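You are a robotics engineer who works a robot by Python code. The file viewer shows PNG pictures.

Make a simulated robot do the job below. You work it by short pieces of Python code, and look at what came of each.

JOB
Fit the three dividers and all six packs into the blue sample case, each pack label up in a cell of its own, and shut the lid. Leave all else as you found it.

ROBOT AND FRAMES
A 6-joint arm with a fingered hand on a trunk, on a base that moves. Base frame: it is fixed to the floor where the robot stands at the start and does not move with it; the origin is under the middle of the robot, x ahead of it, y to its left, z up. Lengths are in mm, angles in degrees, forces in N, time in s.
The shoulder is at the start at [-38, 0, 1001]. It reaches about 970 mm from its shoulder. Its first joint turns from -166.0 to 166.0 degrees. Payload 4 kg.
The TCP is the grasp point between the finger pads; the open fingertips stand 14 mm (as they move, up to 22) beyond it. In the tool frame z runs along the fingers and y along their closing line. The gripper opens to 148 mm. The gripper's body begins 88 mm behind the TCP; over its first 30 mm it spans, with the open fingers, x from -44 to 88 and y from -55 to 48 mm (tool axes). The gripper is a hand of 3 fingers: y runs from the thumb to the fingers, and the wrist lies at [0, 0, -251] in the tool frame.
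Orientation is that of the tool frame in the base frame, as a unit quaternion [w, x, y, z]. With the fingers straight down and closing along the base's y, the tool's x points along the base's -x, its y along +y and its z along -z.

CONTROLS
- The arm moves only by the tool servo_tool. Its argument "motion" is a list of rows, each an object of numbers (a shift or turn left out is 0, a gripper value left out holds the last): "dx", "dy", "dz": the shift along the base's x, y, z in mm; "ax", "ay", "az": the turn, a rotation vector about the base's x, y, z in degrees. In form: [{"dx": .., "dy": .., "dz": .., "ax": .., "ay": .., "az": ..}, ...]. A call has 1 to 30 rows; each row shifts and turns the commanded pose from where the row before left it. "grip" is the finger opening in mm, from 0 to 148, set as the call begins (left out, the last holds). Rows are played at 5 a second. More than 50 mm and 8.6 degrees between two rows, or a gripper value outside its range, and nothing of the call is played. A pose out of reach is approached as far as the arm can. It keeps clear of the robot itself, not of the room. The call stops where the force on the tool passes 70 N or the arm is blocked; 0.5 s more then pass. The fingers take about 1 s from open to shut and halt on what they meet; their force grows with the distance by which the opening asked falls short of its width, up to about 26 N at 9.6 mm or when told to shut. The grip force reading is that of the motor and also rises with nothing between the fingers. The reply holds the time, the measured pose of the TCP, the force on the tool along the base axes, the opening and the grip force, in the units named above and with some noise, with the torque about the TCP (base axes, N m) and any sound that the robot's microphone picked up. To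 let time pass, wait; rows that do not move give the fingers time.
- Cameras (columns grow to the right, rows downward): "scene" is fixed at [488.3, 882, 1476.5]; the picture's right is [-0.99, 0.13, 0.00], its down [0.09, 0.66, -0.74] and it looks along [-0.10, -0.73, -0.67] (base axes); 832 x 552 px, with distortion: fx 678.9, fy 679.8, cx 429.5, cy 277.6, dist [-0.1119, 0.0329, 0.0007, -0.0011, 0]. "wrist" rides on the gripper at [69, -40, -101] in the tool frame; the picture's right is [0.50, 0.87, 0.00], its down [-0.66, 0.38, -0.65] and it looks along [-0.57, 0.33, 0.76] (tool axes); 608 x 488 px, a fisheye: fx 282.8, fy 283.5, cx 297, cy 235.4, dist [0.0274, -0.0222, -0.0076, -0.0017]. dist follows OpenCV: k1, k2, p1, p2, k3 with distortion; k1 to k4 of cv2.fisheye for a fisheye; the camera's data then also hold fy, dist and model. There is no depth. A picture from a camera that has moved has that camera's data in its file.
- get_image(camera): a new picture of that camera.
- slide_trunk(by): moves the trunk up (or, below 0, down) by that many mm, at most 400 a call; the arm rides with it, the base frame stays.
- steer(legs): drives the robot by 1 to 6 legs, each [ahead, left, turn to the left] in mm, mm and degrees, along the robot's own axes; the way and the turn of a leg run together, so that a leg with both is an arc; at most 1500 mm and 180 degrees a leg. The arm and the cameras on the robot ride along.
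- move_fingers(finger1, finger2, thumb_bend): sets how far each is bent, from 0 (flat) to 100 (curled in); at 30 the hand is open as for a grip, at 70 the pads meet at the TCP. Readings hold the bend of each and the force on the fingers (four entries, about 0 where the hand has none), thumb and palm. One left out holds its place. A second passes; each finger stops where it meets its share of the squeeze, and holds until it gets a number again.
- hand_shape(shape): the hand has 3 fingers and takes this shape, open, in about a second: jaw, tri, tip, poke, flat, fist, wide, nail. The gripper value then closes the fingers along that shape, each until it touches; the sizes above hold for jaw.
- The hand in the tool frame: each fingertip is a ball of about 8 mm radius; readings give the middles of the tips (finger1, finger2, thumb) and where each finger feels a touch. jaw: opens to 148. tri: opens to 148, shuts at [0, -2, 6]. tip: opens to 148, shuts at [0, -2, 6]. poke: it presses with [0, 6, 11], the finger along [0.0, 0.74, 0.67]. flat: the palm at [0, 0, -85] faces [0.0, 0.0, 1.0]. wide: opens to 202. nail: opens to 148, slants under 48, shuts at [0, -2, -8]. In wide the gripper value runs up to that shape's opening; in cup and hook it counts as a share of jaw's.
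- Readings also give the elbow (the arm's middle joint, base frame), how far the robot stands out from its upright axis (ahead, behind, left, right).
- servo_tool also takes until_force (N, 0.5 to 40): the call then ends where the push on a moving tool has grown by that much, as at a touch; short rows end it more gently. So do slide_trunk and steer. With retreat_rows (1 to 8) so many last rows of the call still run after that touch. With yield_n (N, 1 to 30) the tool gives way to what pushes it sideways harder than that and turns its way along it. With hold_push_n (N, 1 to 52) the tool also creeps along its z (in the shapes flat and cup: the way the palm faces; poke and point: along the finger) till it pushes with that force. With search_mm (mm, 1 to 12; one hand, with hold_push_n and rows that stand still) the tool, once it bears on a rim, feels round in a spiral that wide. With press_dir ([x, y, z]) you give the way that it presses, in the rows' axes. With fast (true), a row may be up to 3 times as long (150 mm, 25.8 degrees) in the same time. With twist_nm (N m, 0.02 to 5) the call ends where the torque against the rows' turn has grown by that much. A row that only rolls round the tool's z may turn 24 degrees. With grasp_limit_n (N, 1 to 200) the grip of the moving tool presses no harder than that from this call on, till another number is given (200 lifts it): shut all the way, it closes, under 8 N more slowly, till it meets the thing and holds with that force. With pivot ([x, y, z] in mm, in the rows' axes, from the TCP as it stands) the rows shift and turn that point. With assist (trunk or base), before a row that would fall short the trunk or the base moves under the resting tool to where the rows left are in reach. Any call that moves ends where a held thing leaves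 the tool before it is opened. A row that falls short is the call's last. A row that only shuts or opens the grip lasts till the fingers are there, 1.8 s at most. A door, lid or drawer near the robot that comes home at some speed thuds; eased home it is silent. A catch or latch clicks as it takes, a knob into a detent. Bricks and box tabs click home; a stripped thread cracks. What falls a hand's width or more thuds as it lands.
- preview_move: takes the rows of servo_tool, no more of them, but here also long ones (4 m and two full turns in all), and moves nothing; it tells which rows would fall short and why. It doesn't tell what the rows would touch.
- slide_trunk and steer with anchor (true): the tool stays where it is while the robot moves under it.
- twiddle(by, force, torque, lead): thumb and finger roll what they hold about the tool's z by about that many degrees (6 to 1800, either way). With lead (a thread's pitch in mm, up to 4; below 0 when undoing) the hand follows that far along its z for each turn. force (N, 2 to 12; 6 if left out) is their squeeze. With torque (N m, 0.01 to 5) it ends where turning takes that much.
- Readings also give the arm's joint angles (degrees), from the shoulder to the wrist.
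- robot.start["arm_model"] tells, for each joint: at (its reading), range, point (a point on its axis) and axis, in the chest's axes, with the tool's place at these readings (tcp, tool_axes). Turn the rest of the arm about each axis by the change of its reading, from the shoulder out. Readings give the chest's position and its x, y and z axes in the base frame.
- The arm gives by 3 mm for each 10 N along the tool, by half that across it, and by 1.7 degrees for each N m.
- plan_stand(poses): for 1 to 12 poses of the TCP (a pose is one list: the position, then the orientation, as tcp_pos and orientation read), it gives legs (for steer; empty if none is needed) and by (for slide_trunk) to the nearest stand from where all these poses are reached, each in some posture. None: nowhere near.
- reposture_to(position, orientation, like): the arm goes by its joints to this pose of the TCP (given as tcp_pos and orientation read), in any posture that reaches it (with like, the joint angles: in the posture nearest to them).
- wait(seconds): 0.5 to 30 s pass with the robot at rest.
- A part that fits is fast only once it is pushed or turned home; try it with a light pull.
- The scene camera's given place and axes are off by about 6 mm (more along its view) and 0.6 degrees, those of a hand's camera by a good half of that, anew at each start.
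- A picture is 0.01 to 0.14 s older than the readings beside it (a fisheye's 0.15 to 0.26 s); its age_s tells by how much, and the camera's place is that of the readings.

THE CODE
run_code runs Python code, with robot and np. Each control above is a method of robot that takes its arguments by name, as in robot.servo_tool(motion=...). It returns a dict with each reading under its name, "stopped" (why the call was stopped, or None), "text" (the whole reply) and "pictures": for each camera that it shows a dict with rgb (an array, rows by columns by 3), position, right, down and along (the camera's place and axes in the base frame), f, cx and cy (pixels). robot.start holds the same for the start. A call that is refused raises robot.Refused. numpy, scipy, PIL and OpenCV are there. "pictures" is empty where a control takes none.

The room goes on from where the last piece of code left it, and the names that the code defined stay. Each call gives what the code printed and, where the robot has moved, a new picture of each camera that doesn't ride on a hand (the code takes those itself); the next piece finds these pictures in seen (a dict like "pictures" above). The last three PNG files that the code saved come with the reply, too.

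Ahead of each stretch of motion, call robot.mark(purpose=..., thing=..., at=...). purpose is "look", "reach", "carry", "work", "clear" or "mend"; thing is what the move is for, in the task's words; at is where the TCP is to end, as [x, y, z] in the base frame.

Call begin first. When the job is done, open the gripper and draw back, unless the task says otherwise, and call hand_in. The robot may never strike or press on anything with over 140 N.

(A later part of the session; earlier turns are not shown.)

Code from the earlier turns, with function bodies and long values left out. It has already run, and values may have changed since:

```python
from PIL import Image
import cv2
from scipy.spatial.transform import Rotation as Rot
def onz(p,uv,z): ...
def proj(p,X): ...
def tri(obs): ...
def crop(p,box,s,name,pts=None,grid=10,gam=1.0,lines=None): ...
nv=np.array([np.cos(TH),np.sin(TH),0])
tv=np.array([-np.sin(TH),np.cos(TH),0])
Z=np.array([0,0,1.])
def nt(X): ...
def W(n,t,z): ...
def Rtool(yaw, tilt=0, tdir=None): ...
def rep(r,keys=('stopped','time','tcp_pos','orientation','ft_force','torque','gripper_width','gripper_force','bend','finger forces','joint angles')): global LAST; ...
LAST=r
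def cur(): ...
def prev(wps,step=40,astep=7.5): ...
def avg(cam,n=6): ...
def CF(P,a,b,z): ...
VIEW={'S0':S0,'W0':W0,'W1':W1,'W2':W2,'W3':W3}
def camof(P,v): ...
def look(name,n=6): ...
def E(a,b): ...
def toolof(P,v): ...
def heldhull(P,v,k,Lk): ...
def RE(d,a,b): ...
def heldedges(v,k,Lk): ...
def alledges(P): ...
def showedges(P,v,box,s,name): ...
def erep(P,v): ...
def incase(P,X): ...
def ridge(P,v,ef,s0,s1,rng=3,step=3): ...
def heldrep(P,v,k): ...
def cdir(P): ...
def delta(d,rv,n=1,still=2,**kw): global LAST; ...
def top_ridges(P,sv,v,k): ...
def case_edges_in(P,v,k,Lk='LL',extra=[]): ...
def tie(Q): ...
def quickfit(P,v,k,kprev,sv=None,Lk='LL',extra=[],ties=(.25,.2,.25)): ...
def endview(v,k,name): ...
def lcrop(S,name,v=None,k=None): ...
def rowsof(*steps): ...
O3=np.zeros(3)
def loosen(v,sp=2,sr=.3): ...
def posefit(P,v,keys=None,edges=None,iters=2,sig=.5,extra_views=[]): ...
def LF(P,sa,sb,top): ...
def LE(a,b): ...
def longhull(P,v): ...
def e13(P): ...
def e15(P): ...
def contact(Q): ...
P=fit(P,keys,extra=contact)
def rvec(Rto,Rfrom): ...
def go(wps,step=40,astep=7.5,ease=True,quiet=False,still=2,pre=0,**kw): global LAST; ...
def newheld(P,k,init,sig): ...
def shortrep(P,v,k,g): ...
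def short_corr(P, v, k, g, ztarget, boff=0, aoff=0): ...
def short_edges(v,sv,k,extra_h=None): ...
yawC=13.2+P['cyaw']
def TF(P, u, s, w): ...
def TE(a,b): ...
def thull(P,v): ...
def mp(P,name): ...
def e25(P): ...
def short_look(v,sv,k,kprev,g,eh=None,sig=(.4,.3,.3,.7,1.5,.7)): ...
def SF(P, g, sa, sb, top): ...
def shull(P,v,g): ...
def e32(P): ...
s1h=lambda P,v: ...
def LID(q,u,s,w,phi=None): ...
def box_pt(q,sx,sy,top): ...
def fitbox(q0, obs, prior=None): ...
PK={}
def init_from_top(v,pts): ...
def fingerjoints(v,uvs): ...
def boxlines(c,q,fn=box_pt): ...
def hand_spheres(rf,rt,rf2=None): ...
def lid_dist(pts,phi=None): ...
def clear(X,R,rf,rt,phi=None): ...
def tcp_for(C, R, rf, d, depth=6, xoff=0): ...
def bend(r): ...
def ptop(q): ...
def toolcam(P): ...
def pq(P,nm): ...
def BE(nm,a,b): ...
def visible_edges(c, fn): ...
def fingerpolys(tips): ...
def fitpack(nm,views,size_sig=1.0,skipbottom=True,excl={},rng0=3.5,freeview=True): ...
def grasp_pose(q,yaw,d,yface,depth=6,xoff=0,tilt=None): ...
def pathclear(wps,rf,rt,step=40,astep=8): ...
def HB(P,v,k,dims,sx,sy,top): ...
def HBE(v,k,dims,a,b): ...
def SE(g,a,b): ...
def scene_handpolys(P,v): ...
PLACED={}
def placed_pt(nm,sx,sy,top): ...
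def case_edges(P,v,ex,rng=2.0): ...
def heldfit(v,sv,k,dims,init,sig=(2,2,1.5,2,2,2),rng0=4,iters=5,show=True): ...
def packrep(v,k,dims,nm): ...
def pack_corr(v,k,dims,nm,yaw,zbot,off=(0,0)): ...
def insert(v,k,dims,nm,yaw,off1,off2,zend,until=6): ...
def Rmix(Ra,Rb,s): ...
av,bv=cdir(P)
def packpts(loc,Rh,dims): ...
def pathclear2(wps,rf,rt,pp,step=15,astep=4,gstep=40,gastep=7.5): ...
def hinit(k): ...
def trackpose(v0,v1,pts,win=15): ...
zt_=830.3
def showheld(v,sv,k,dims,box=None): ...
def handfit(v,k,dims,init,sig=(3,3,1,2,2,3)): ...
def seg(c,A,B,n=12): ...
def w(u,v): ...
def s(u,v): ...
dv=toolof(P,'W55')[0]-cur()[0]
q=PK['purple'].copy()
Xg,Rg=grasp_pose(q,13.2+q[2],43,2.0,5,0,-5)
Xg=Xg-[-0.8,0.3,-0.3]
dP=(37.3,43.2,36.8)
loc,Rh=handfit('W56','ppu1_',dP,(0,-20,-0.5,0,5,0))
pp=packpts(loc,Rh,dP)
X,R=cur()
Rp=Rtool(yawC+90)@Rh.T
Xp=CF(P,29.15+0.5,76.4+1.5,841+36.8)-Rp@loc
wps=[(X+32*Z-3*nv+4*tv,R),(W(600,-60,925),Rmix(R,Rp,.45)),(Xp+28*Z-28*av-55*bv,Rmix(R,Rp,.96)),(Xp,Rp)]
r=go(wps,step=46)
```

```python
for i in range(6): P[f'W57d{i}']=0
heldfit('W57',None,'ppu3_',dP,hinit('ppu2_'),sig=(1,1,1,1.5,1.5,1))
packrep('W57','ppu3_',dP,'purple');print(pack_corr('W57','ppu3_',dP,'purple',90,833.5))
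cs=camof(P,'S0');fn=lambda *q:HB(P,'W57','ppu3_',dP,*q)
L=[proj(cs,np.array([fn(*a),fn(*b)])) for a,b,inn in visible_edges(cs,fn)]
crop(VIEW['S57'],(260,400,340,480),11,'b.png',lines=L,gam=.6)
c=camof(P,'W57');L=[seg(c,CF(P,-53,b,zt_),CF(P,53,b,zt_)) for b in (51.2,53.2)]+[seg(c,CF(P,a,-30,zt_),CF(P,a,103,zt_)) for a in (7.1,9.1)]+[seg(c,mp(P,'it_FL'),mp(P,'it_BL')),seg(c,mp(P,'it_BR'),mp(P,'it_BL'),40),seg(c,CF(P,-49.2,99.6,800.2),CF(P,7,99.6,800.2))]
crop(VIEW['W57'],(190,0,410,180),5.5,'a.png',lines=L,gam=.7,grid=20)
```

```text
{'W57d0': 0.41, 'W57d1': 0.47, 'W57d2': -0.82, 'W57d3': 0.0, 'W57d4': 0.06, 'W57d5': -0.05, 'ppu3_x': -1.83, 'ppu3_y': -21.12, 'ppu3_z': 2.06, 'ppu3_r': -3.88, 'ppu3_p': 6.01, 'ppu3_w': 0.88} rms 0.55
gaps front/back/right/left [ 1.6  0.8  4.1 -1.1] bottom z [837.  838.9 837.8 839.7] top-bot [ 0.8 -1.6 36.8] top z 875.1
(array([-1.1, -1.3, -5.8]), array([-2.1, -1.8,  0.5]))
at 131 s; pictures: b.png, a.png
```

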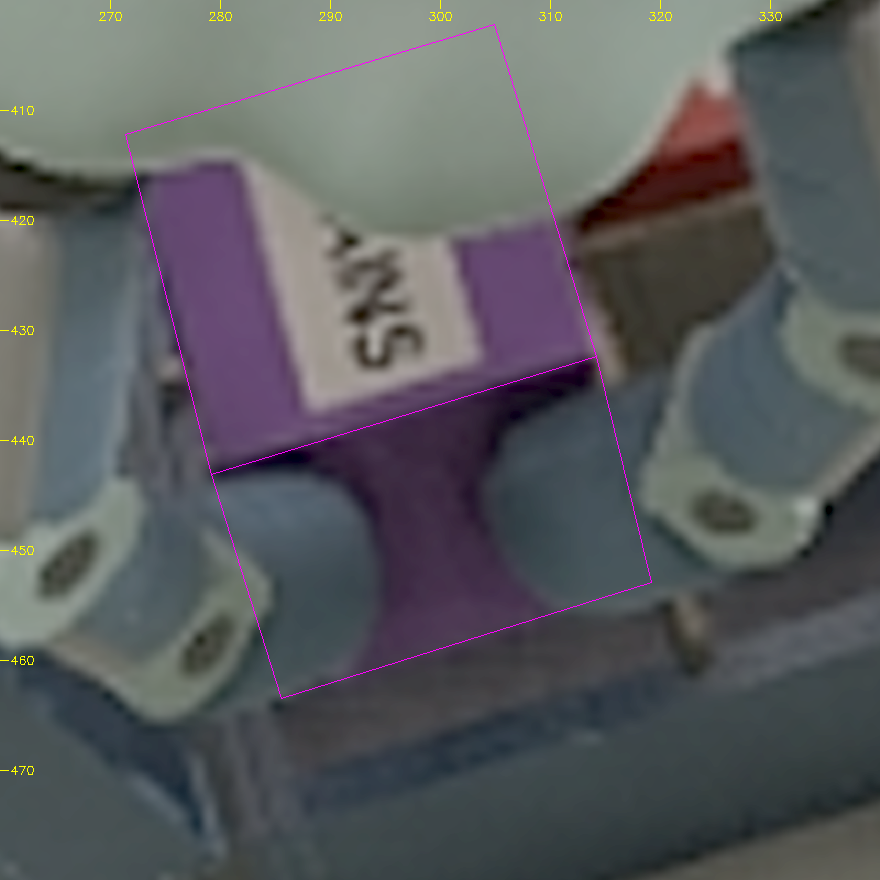

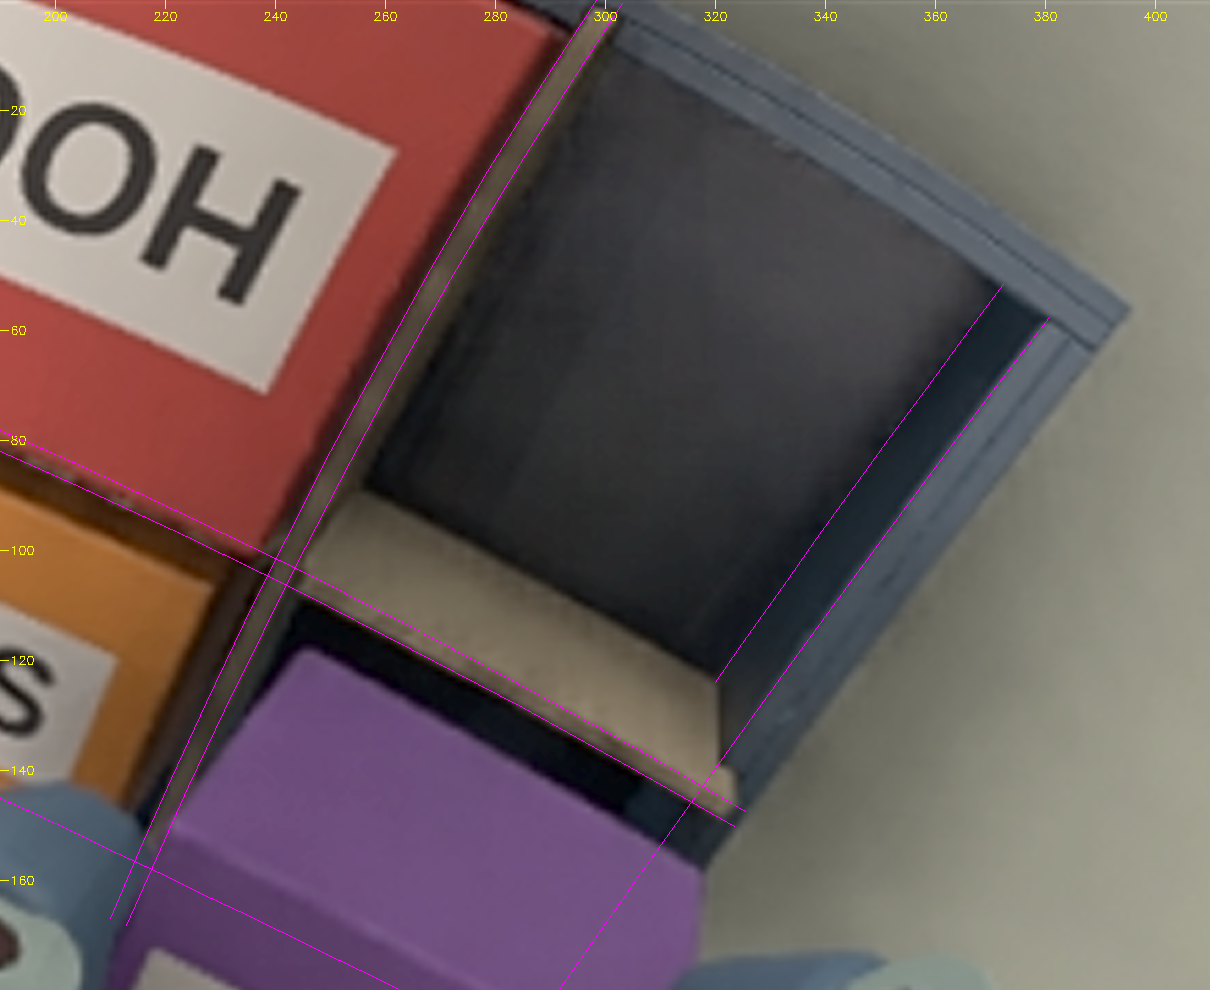

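```python
d1,rv=pack_corr('W57','ppu3_',dP,'purple',90,832.8,(1.8,2.0))
rows=rowsof((d1,rv,2),(-5.3*Z,O3,1),(-2.1*av-2.3*bv-1.2*Z,O3,2),(-6.3*Z,O3,2))+[{'dz':0}]*2
r=robot.servo_tool(motion=rows,until_force=4);rep(r);print(r.get('touch'))
look('W58');loosen('W58',1,.15);VIEW['S58']=avg('scene')
heldfit('W58',None,'ppu4_',dP,hinit('ppu3_'),sig=(.7,.7,.5,1.5,1.5,1))
packrep('W58','ppu4_',dP,'purple')
fn=lambda *q:HB(P,'W58','ppu4_',dP,*q)
L=[proj(cs,np.array([fn(*a),fn(*b)])) for a,b,inn in visible_edges(cs,fn)]
crop(VIEW['S58'],(260,405,340,485),11,'b.png',lines=L,gam=.6)
```

```text
{'stopped': None, 'time': 132.7, 'tcp_pos': [570.9, 463.1, 858.1], 'orientation': [0.056, -0.134, 0.989, -0.029], 'ft_force': [0.1, -0.2, -1.1], 'torque': [0.01, 0.01, 0.03], 'gripper_width': 41.6, 'gripper_force': 8.4, 'bend': [67.0, 66.0, 53.0], 'finger forces': [4.4, 3.8, 0.1, 0.1, 8.1, 0.0], 'joint angles': [-30.4, 21.4, 0.0, 99.0, -16.6, 47.7, -51.3]}
  nt [661.6 320.5 858.1]
[[13.3, 2.0, 5.7], [-13.5, 1.3, 6.3], [-0.1, -42.3, 9.1]]
{'W58d0': -0.81, 'W58d1': 1.02, 'W58d2': -0.68, 'W58d3': 0.01, 'W58d4': -0.07, 'W58d5': 0.01, 'ppu4_x': -2.0, 'ppu4_y': -21.13, 'ppu4_z': 2.2, 'ppu4_r': -3.95, 'ppu4_p': 5.78, 'ppu4_w': 0.83} rms 0.71
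gaps front/back/right/left [ 2.5  0.  -0.1  3. ] bottom z [822.  821.8 821.8 821.6] top-bot [-0.2  0.1 36.8] top z 858.6
at 133 s; pictures: scene, a.png, b.png
```

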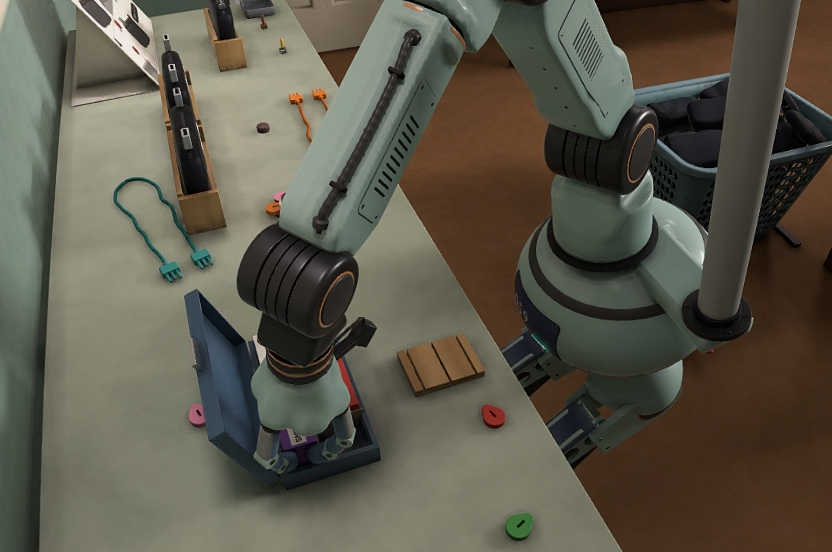

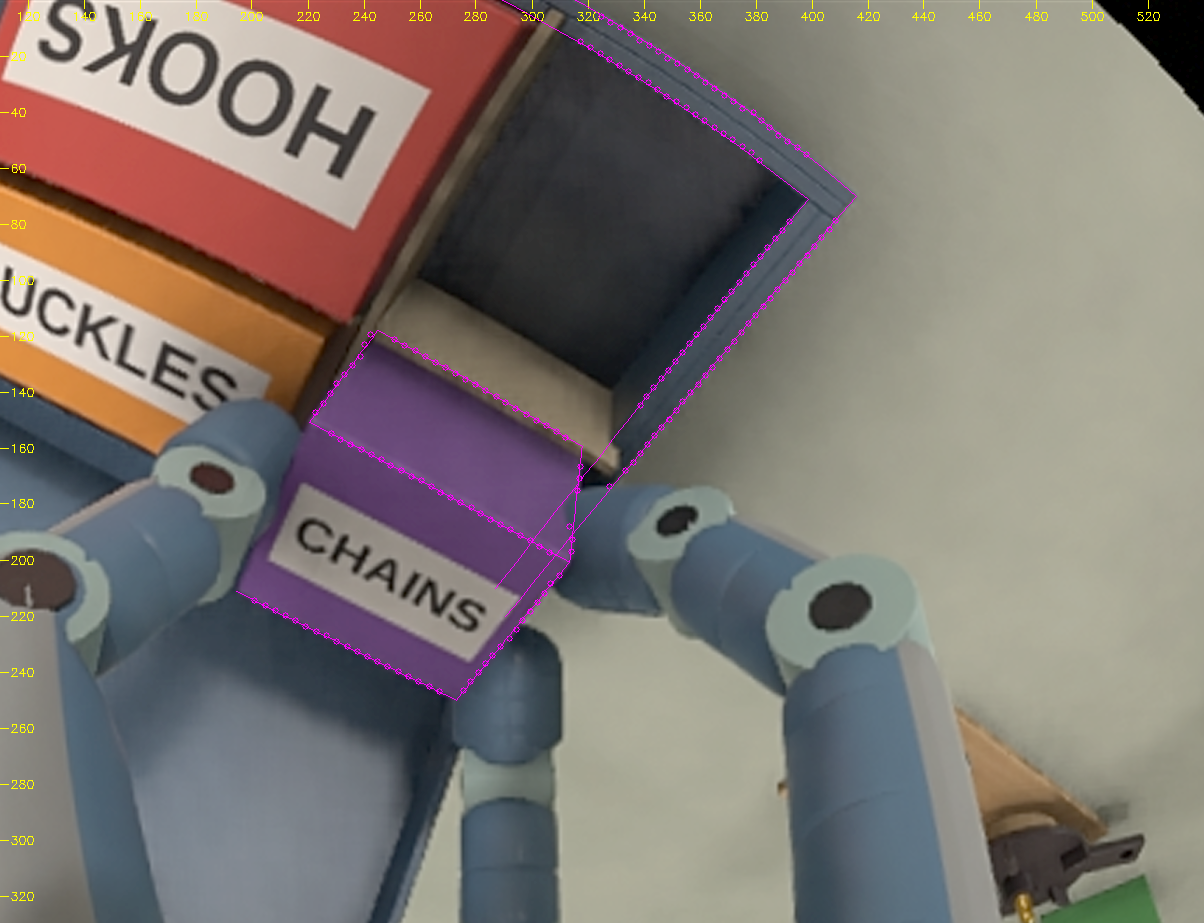

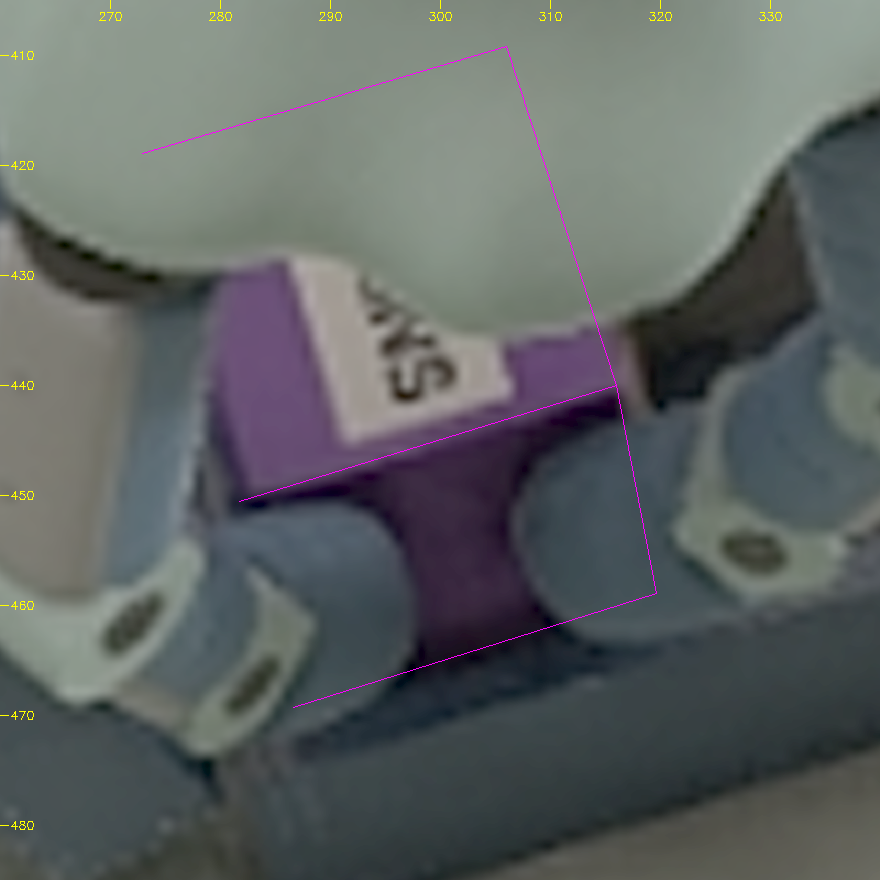

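```python
X,R=cur();print(clear(X,R,21,70))
robot.mark(purpose='clear',thing='purple pack (CHAINS)',at=(X+[0,0,40]).tolist())
r=robot.move_fingers(finger1=63,finger2=63,thumb_bend=40);rep(r);print(r.get('touch'),r['fingertips'])
look('W59');loosen('W59',1,.15)
for i in range(6): P[f'W59d{i}']=P[f'W58d{i}']
crop(VIEW['W59'],(0,0,608,488),1.9,'a.png',grid=50)
print([k for k in VIEW])
```

```text
(8.5, [-28.0, 16.0, -7.0])
{'stopped': None, 'time': 133.8, 'tcp_pos': [570.9, 463.1, 858.2], 'orientation': [0.056, -0.134, 0.989, -0.03], 'ft_force': [-0.1, 0.0, -0.1], 'torque': [-0.01, 0.01, 0.01], 'gripper_width': 63.0, 'gripper_force': 0.1, 'bend': [63.0, 63.0, 41.0], 'finger forces': [0.1, 0.0, 0.1, 0.0, 0.0, 0.0], 'joint angles': [-30.4, 21.4, 0.0, 99.0, -16.6, 47.7, -51.2]}
  nt [661.6 320.5 858.2]
None [[18.2, 11.1, 6.0], [-18.1, 9.8, 6.0], [0.0, -66.2, 6.3]]
['S0', 'W0', 'W1', 'W2', 'W3', 'W4', 'W5', 'W6', 'S6', 'W7', 'S7', 'W8', 'S8', 'W9', 'S9', 'W10', 'S10', 'W11', 'S11', 'W12', 'S12', 'W13', 'W14', 'S14', 'W15', 'W16', 'W17', 'S17', 'W18', 'S18', 'W19', 'S19', 'W20', 'S20', 'W21', 'S21', 'W22', 'S22', 'W23', 'S23', 'W24', 'W25', 'S25', 'W26', 'S26', 'W27', 'S27', 'W28', 'S28', 'W29', 'S29', 'W30', 'S30', 'W31', 'W32', 'S32', 'W33', 'S33', 'W34', 'S34', 'W35', 'S35', 'W36', 'S36', 'W37', 'S37', 'W38', 'S38', 'SA', 'W39', 'W40', 'W41', 'S41', 'W42', 'S42', 'W43', 'S43', 'W44', 'W45', 'S45', 'W46', 'S46', 'W47', 'S47', 'W48', 'S48', 'W49', 'W50', 'S50', 'W51', 'S51', 'W52', 'S52', 'W53', 'S53', 'S54', 'W54', 'W55', 'S55', 'W56', 'W57', 'S57', 'W58', 'S58', 'W59']
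at 134 s; pictures: scene, a.png
```

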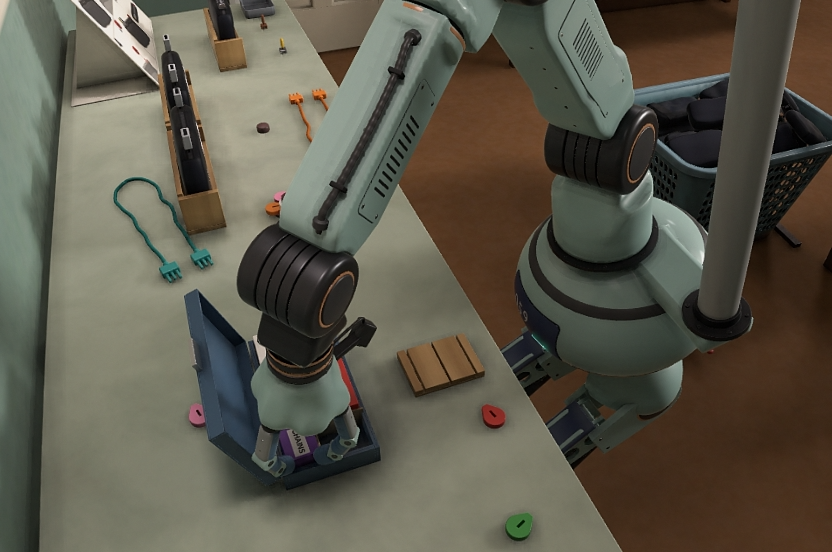

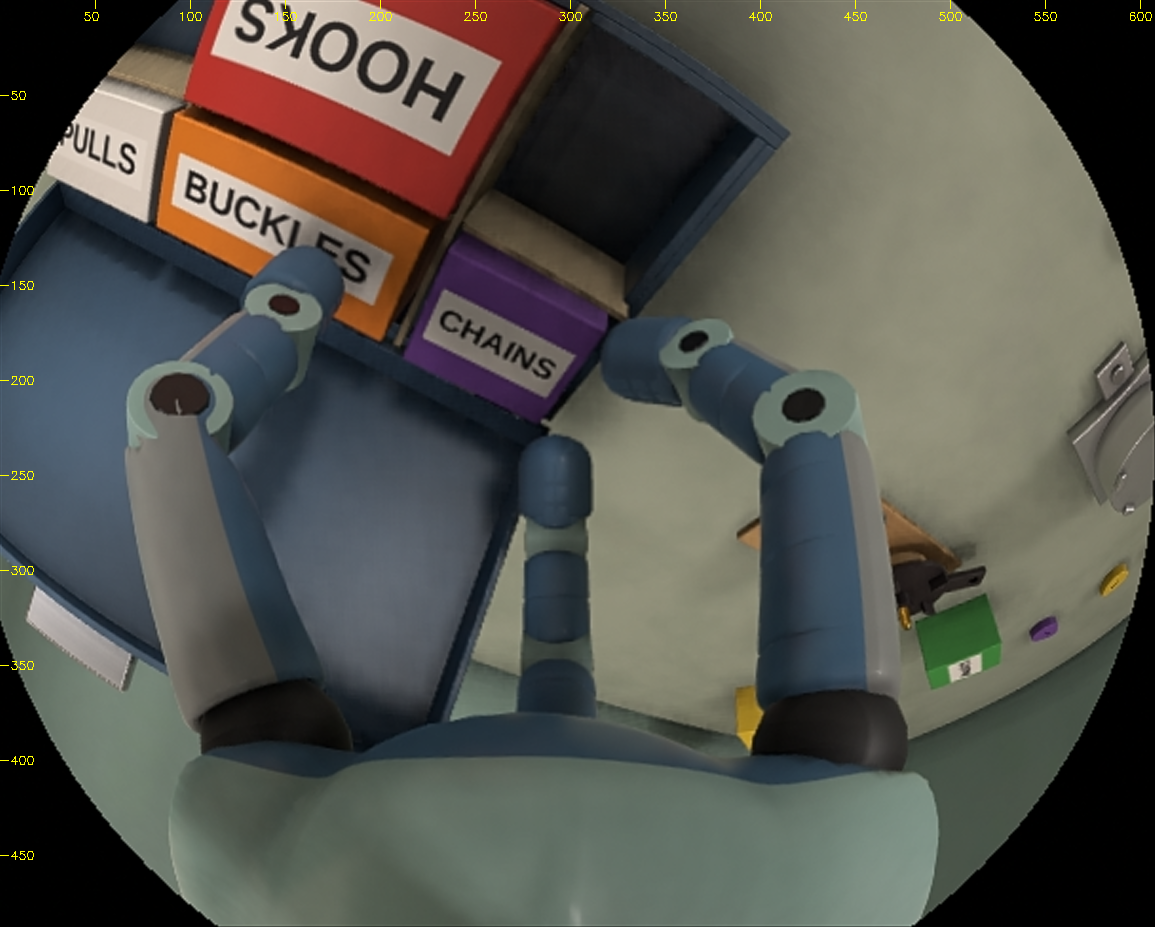

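```python
PLACED['purple']=(29.15,76.4,37.3,43.2,36.8)
def montage(Xw,views,name,half=36,s=4,q=None,cols=4,gam=.8):
    T=[]
    for v in views:
        c=camof(P,v);u=proj(c,Xw)
        x0,y0=int(u[0])-half,int(u[1])-half
        crop(VIEW[v],(x0,y0,x0+2*half,y0+2*half),s,'t.png',gam=gam,lines=None if q is None else boxlines(c,q))
        im=np.array(Image.open('t.png'));cv2.putText(im,v,(5,2*half*s-8),0,.6,(255,255,255),2);T.append(im)
    while len(T)%cols: T.append(0*T[0])
    Image.fromarray(np.vstack([np.hstack(T[i:i+cols]) for i in range(0,len(T),cols)])).save(name)
def seeing(Xw):
    o=[]
    for v in VIEW:
        if v[0]!='W': continue
        try: c=camof(P,v)
        except Exception: continue
        u=proj(c,Xw)
        if np.hypot(u[0]-297,u[1]-235)<305 and 10<u[1]<372 and (Xw-c['position'])@c['along']>0: o.append((v,u.round(0).tolist()))
    return o
print(seeing(W(675,635,815)));print(seeing(W(825,625,815)))
```

```text
[('W0', [372.0, 344.0]), ('W1', [308.0, 310.0]), ('W2', [551.0, 227.0]), ('W6', [151.0, 370.0]), ('W8', [148.0, 371.0]), ('W14', [55.0, 339.0]), ('W15', [55.0, 340.0]), ('W16', [50.0, 349.0]), ('W17', [490.0, 333.0]), ('W18', [494.0, 345.0]), ('W19', [496.0, 348.0]), ('W20', [498.0, 345.0]), ('W21', [497.0, 347.0]), ('W22', [500.0, 360.0]), ('W25', [513.0, 343.0]), ('W26', [516.0, 348.0]), ('W27', [519.0, 347.0]), ('W28', [520.0, 349.0]), ('W29', [519.0, 350.0]), ('W30', [523.0, 361.0]), ('W31', [520.0, 362.0]), ('W32', [491.0, 339.0]), ('W33', [496.0, 351.0]), ('W34', [495.0, 349.0]), ('W35', [494.0, 348.0]), ('W36', [499.0, 360.0]), ('W37', [495.0, 354.0]), ('W41', [535.0, 321.0]), ('W42', [535.0, 323.0]), ('W57', [508.0, 306.0]), ('W58', [513.0, 330.0]), ('W59', [513.0, 330.0])]
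[('W0', [344.0, 367.0]), ('W1', [272.0, 339.0]), ('W2', [525.0, 287.0]), ('W6', [69.0, 334.0]), ('W7', [67.0, 335.0]), ('W8', [66.0, 333.0]), ('W9', [63.0, 338.0]), ('W10', [63.0, 339.0]), ('W11', [55.0, 358.0]), ('W12', [57.0, 353.0]), ('W13', [57.0, 351.0]), ('W41', [464.0, 365.0]), ('W42', [464.0, 368.0]), ('W43', [568.0, 290.0]), ('W44', [576.0, 312.0]), ('W57', [417.0, 353.0]), ('W58', [418.0, 371.0]), ('W59', [418.0, 371.0])]
at 134 s; pictures: none, as the robot has not moved
```

```python
montage(W(675,635,815),['W2','W17','W25','W41','W57','W59'],'a.png',half=40,s=5,cols=3)
montage(W(825,625,815),['W2','W43','W44','W6'],'b.png',half=32,s=7,cols=2)
```

```text
at 134 s; pictures: a.png, t.png, b.png
```

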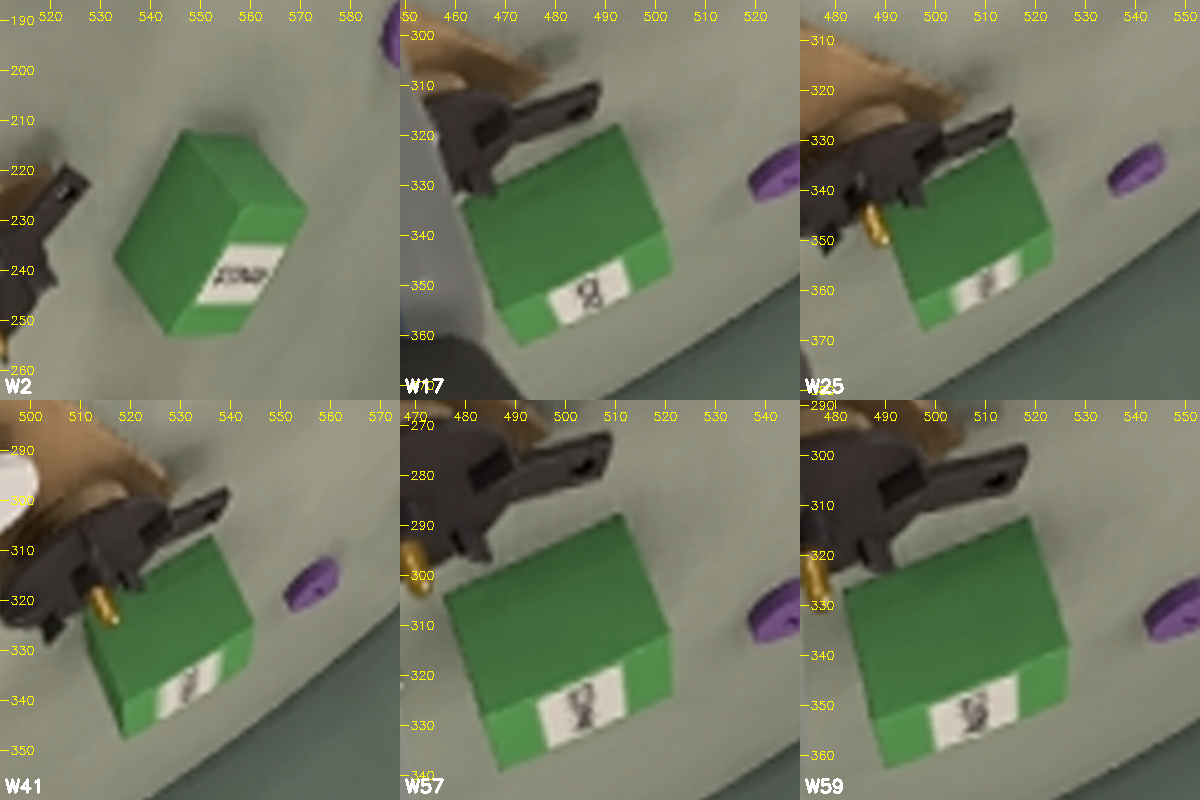

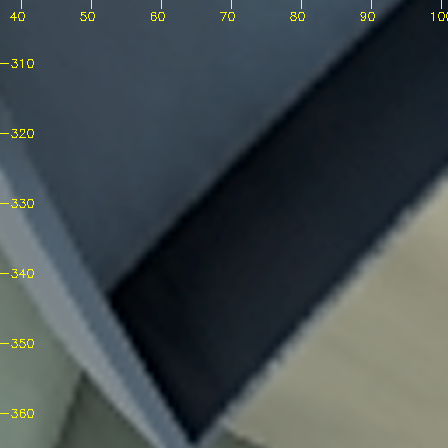

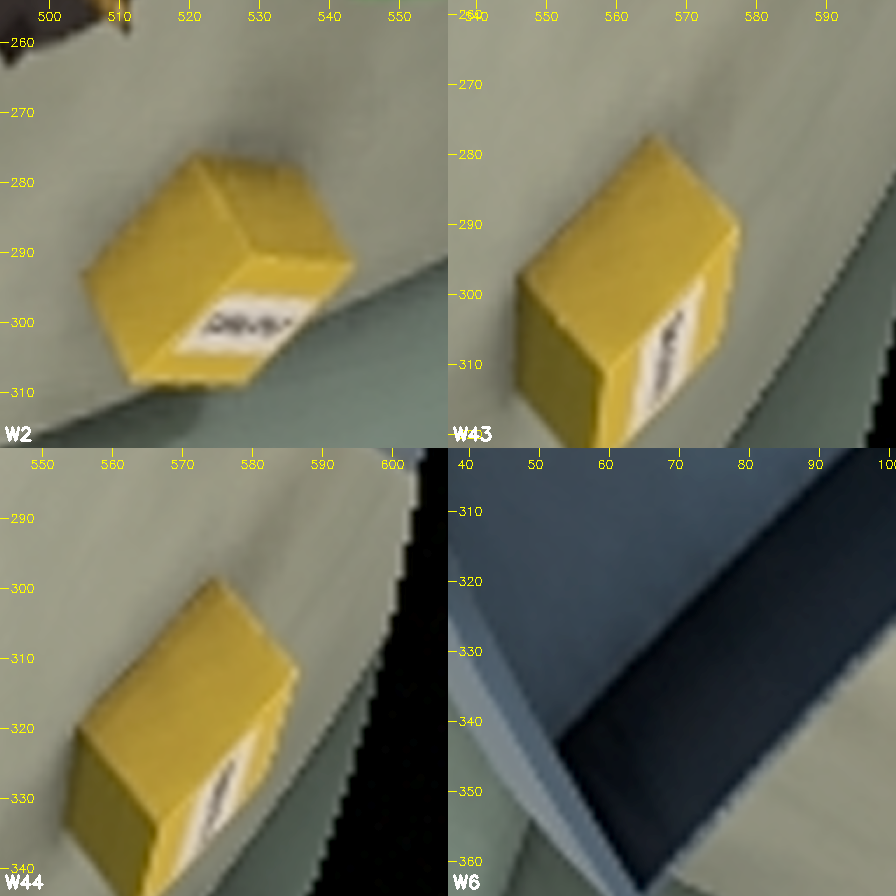

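```python
og=[('W2',(546.5,212),0),('W2',(560,213.3),0),('W2',(532.7,237.5),0),('W2',(558,226.7),1),('W2',(571.3,227.7),1),('W2',(557.5,252.3),1),('W2',(543.5,253.3),1),
('W57',(475.8,304.2),0),('W57',(511.4,287.6),0),('W57',(483.8,328),1),('W57',(521,311.6),1),('W57',(521.4,324.4),1),('W57',(486.8,339.4),1),
('W17',(492.8,317.8),0),('W17',(502,338.6),1),('W17',(503.2,347.4),1),('W17',(472.8,362.4),1)]
oy=[('W2',(521,275.9),0),('W2',(535.6,277.7),0),('W2',(504.4,293.3),0),('W2',(529.6,290.3),1),('W2',(543.9,291.4),1),('W2',(527.7,309),1),('W2',(511.6,308.7),1),
('W43',(565.4,277),0),('W43',(546,297.3),0),('W43',(545.7,314.4),0),('W43',(577.7,290.3),1),('W43',(558.3,311.4),1),('W43',(574.9,307.3),1),
('W44',(574.9,298.3),0),('W44',(555.1,319.9),0),('W44',(553.1,334.6),0),('W44',(586.7,311.7),1),('W44',(566.6,333.4),1)]
for o in (og,oy):
    print([ (v,nt(onz(camof(P,v),np.array(uv,float),795.4+36.8*tp))[:2].round(0).tolist()) for v,uv,tp in o])
og=[(v,np.array(u,float),t) for v,u,t in og];oy=[(v,np.array(u,float),t) for v,u,t in oy]
crop(VIEW['W2'],(380,60,608,330),4.5,'a.png',grid=20,gam=.8)
```

```text
[('W2', [661.0, 636.0]), ('W2', [675.0, 675.0]), ('W2', [711.0, 618.0]), ('W2', [659.0, 633.0]), ('W2', [674.0, 674.0]), ('W2', [725.0, 658.0]), ('W2', [711.0, 618.0]), ('W57', [711.0, 619.0]), ('W57', [661.0, 636.0]), ('W57', [710.0, 617.0]), ('W57', [661.0, 636.0]), ('W57', [677.0, 679.0]), ('W57', [727.0, 660.0]), ('W17', [663.0, 639.0]), ('W17', [662.0, 638.0]), ('W17', [678.0, 680.0]), ('W17', [728.0, 662.0])]
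[('W2', [814.0, 622.0]), ('W2', [842.0, 671.0]), ('W2', [856.0, 593.0]), ('W2', [812.0, 622.0]), ('W2', [842.0, 672.0]), ('W2', [891.0, 646.0]), ('W2', [859.0, 593.0]), ('W43', [812.0, 624.0]), ('W43', [858.0, 596.0]), ('W43', [892.0, 654.0]), ('W43', [813.0, 626.0]), ('W43', [858.0, 597.0]), ('W43', [845.0, 682.0]), ('W44', [811.0, 627.0]), ('W44', [857.0, 599.0]), ('W44', [890.0, 654.0]), ('W44', [810.0, 629.0]), ('W44', [854.0, 592.0])]
at 134 s; pictures: a.png
```

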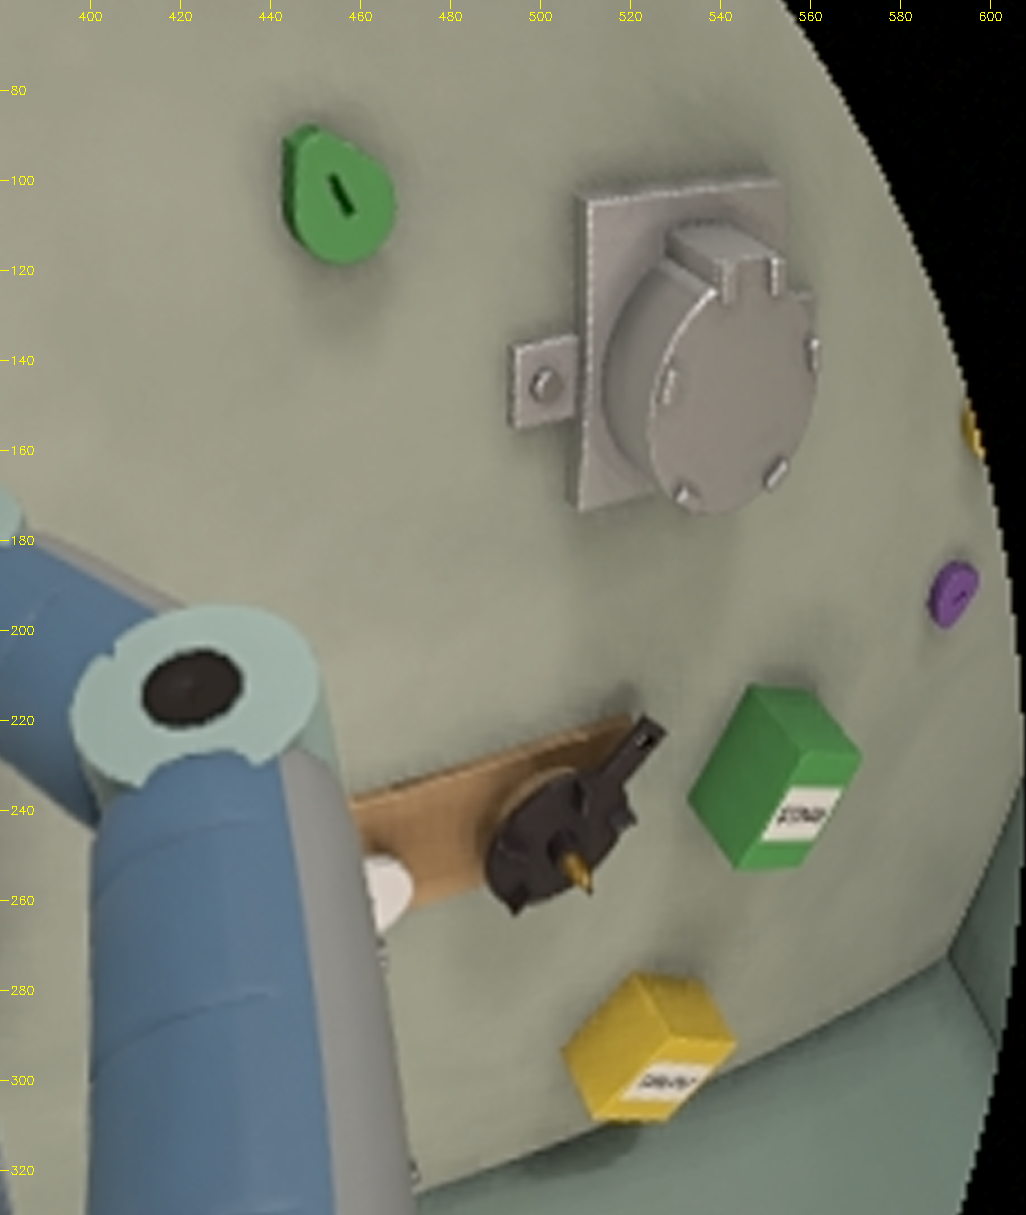

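```python
PK['green']=fitbox([693,647,70,43.3,53.2,36.8],og,prior=[(3,43.3,.5),(4,53.2,.5),(5,36.8,.3)])
PK['yellow']=fitbox([851,635,59,61.3,53.2,36.8],oy,prior=[(3,61.3,.5),(4,53.2,.5),(5,36.8,.3)])
for nm,a,b in (('pin tip',(511,258),(471.3,304)),('arm tip',(523,219),(509,271.5)),('arm tip2',(528,222.5),(509,280))):
    Xx,e=tri([(camof(P,'W2'),np.array(a,float)),(camof(P,'W57'),np.array(b,float))]);print(nm,nt(Xx),e)
c=camof(P,'W2')
print('metal',[nt(onz(c,np.array(u,float),z)).round(0) for u,z in (((508,173),797),((537,174),825),((560,140),825),((508,102),797))])
def qlist(X,R):
    x,y,z,w=Rot.from_matrix(R).as_quat();return [*map(float,X),w,x,y,z]
poses={}
for nm,yaw,d in (('green',PK['green'][2]+13.2,43.3),('yellow',PK['yellow'][2]+13.2,61.3),('yellow',PK['yellow'][2]+13.2-90,53.2)):
    Xg,Rg=grasp_pose(PK[nm],yaw,d,2,5.5);print(nm,yaw,nt(Xg),[np.hypot(*(nt(Xg)[:2]-[187,t])).round(0) for t in (90,300,350,400,450)])
    print(robot.plan_stand(poses=[qlist(Xg,Rg),qlist(Xg+60*Z,Rg)]))
```

```text
[693.7 647.5  69.9  43.4  53.   36.8] rms 0.83
[850.1 633.3  58.1  61.3  53.2  37.1] rms 1.17
pin tip [686.3 539.7 835.3] [0.6998940805944188, 1.069991931035337]
arm tip [641.1 566.5 812.4] [0.1085632271263188, 0.10125488334425352]
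arm tip2 [646.9 575.1 816.4] [0.12052201600869675, 0.11698289511212877]
metal [array([568., 537., 797.]), array([559., 565., 825.]), array([517., 603., 825.]), array([474., 532., 797.])]
green 83.07643508754802 [700.4 665.9 832.7] [np.float64(772.0), np.float64(630.0), np.float64(603.0), np.float64(578.0), np.float64(557.0)]
{'stopped': None, 'text': 'legs: [[75.0, 225.0, 0.0]]\nby: 0.0', 'legs': [[75.0, 225.0, 0.0]], 'by': 0.0, 'pictures': {}}
yellow 71.334008029152 [865.2 657.6 833. ] [np.float64(884.0), np.float64(767.0), np.float64(745.0), np.float64(726.0), np.float64(709.0)]
{'stopped': None, 'text': 'legs: [[150.0, 450.0, 0.0]]\nby: -100.0', 'legs': [[150.0, 450.0, 0.0]], 'by': -100.0, 'pictures': {}}
yellow -18.665991970847998 [871.  620.3 833. ] [np.float64(865.0), np.float64(755.0), np.float64(735.0), np.float64(719.0), np.float64(705.0)]
{'stopped': None, 'text': 'legs: [[150.0, 450.0, 0.0]]\nby: -100.0', 'legs': [[150.0, 450.0, 0.0]], 'by': -100.0, 'pictures': {}}
at 134 s; pictures: scene
```

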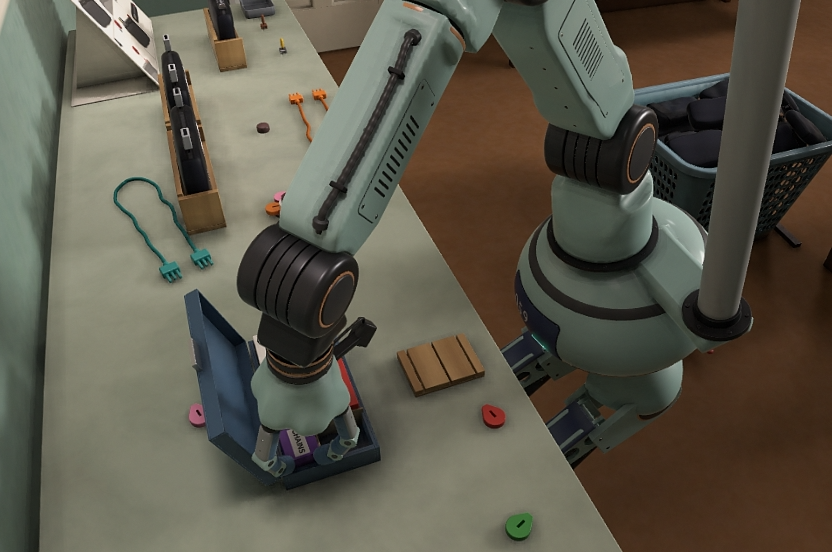

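```python
for v,f in (('W0','a.png'),('W1','b.png')):
    c=camof(P,v);print(v,nt(c['position']),c['along'])
    L=[]
    for tc in (90,450):
        L.append(proj(c,np.array([W(225+300*np.cos(a),tc+300*np.sin(a),0) for a in np.linspace(-1.6,1.6,30)])))
    L.append(proj(c,np.array([W(374,t,795) for t in np.linspace(-200,910,40)])))
    L.append(proj(c,np.array([W(n,910,0) for n in np.linspace(300,950,40)])))
    crop(VIEW[v],(0,0,608,488),2,f,grid=50,gam=.6,lines=L)
```

```text
W0 [ 111.5  267.5 1142.9] [ 0.6  0.3 -0.8]
W1 [ 269.2  377.3 1142.1] [ 0.5  0.4 -0.8]
at 134 s; pictures: a.png, b.png
```

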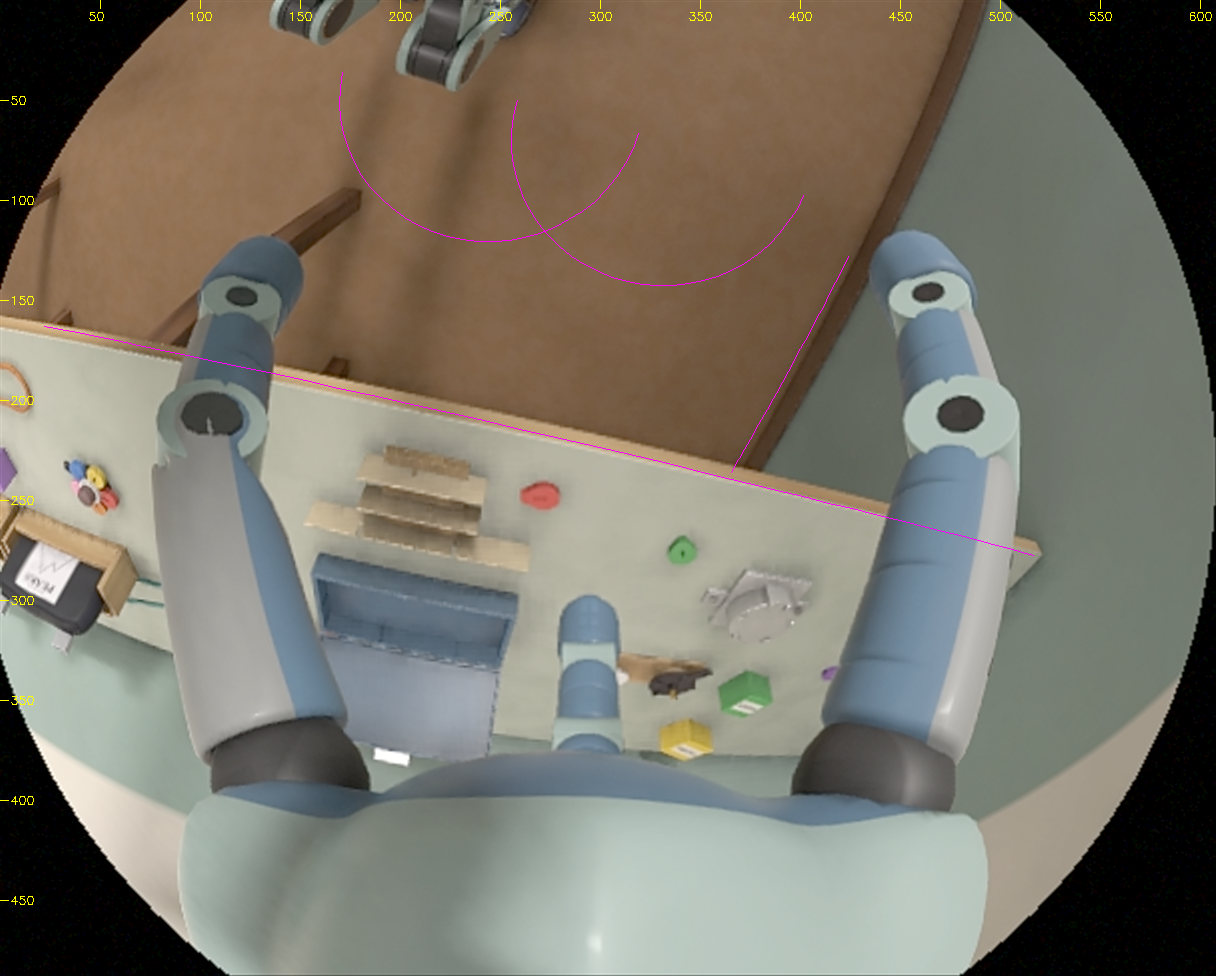

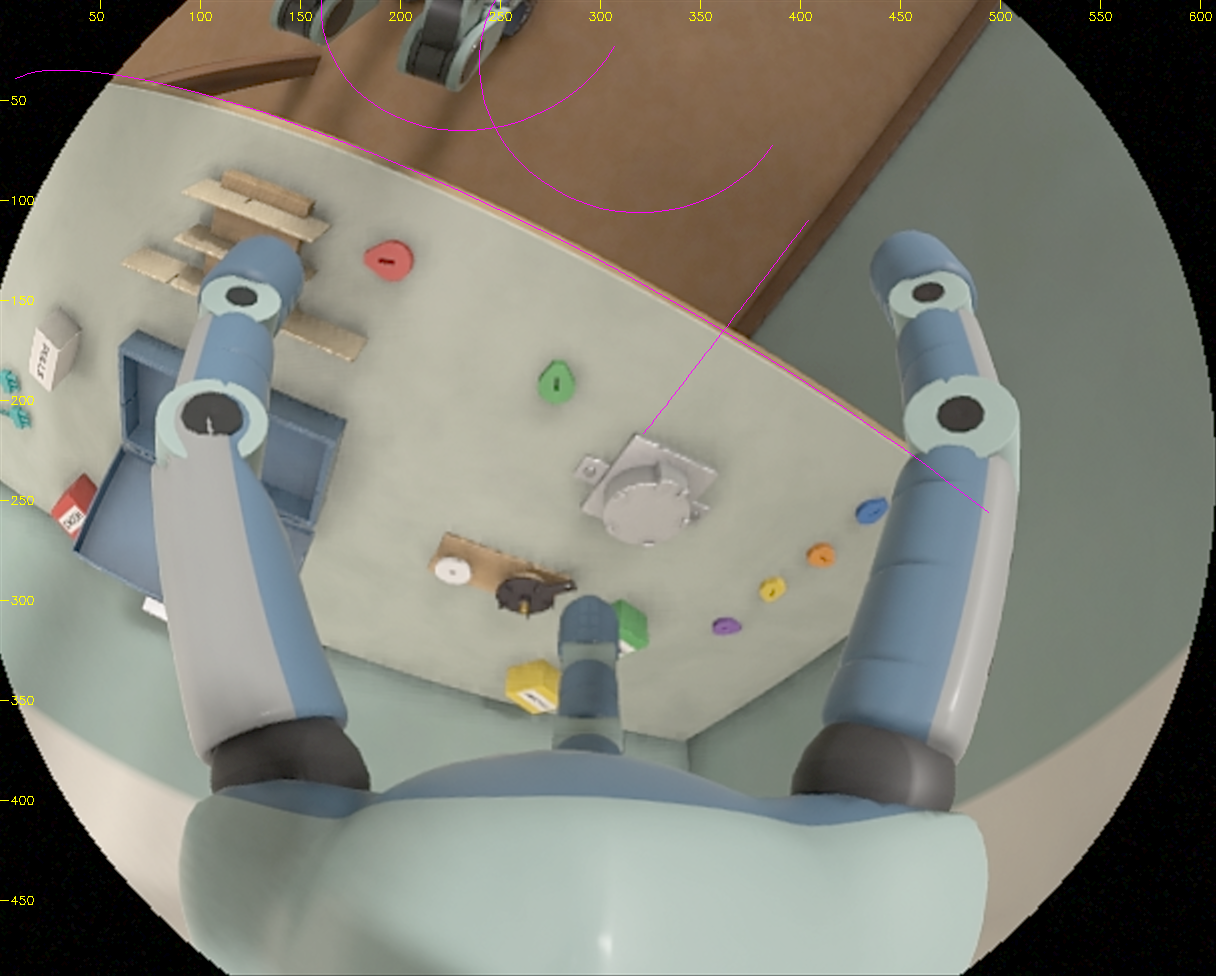

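```python
X,R=cur();qg=PK['green'];Xg,Rg=grasp_pose(qg,qg[2]+13.2,43.3,2.0,5.5)
X1=W(648,328,900);R1=Rmix(R,Rg,.7)
wps=[(X+22*Z-4*av,R),(X1,R1)]
print(pathclear(wps,21,68,step=10,astep=3))
print([clear(X1+s*tv,R1,21,68)[0] for s in range(0,200,20)])
print(LAST['text'][-330:])
```

```text
(10.9, [10.9, 15.6, 19.2, 21.2, 22.9, 23.9, 24.5, 25.0, 25.1])
[25.1, 36.0, 50.6, 67.0, 70.4, 75.2, 84.0, 95.9, 109.9, 125.5]
[-30.4, 21.4, 0.0, 99.0, -16.6, 47.7, -51.2]
elbow: [345.9, 262.7, 1300.0]
trunk travel left (down, up): [-150.0, 167.0]
robot x, y, heading: [198.7, 138.4, 13.2]
stands out: [495.0, 316.0, 323.0, 260.0]
chest position: [131.2, 121.3, 1007.1]
chest axes: [[0.954, 0.2269, -0.196], [-0.2314, 0.9729, 0.0], [0.1907, 0.0454, 0.9806]]
at 134 s; pictures: none, as the robot has not moved
```

```python
robot.mark(purpose='reach',thing='green pack',at=Xg.tolist())
r=go(wps,step=20,still=0)
r=robot.steer(legs=[[0,360,0]]);rep(r);print(r['text'][-420:])
look('W60');loosen('W60',4,.5);VIEW['S60']=avg('scene')
crop(VIEW['W60'],(0,0,608,488),1.8,'a.png',grid=50,lines=boxlines(camof(P,'W60'),PK['green'])+boxlines(camof(P,'W60'),PK['yellow']))
```

```text
{'stopped': None, 'time': 135.3, 'tcp_pos': [556.4, 466.6, 900.0], 'orientation': [0.018, 0.004, 1.0, -0.008], 'ft_force': [0.1, 0.4, -0.5], 'torque': [0.04, 0.03, 0.01], 'gripper_width': 62.4, 'gripper_force': 0.0, 'bend': [63.0, 63.0, 41.0], 'finger forces': [0.0, 0.0, 0.1, 0.1, 0.0, 0.1], 'joint angles': [-30.3, 18.3, 0.0, 96.1, -9.4, 55.4, -41.0]}
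  nt [648.2 327.2 900. ]
  rows 5 err [ 0.4 -0.7  0. ] [ 0.1 -0.1 -0.2]
{'stopped': None, 'time': 138.9, 'tcp_pos': [473.2, 817.7, 899.6], 'orientation': [0.019, 0.005, 1.0, -0.009], 'ft_force': [0.9, 0.0, -0.2], 'torque': [0.03, -0.02, 0.06], 'gripper_width': 62.4, 'gripper_force': 0.0, 'bend': [63.0, 63.0, 41.0], 'finger forces': [0.0, 0.2, 0.0, 0.1, 0.0, 0.0], 'joint angles': [-30.4, 18.3, 0.0, 96.1, -9.5, 55.4, -41.0]}
  nt [647.4 688.  899.6]
0]
fingertips: [[18.4, 9.7, 6.0], [-18.1, 9.8, 6.0], [-0.1, -64.8, 5.4]]
joint angles: [-30.4, 18.3, 0.0, 96.1, -9.5, 55.4, -41.0]
elbow: [251.4, 598.6, 1313.4]
trunk travel left (down, up): [-150.0, 167.0]
robot x, y, heading: [111.0, 491.1, 13.2]
stands out: [487.0, 316.0, 323.0, 260.0]
chest position: [48.5, 473.5, 1007.3]
chest axes: [[0.9547, 0.2238, -0.196], [-0.2282, 0.9736, -0.0002], [0.1908, 0.0449, 0.9806]]
at 139 s; pictures: scene, a.png
```

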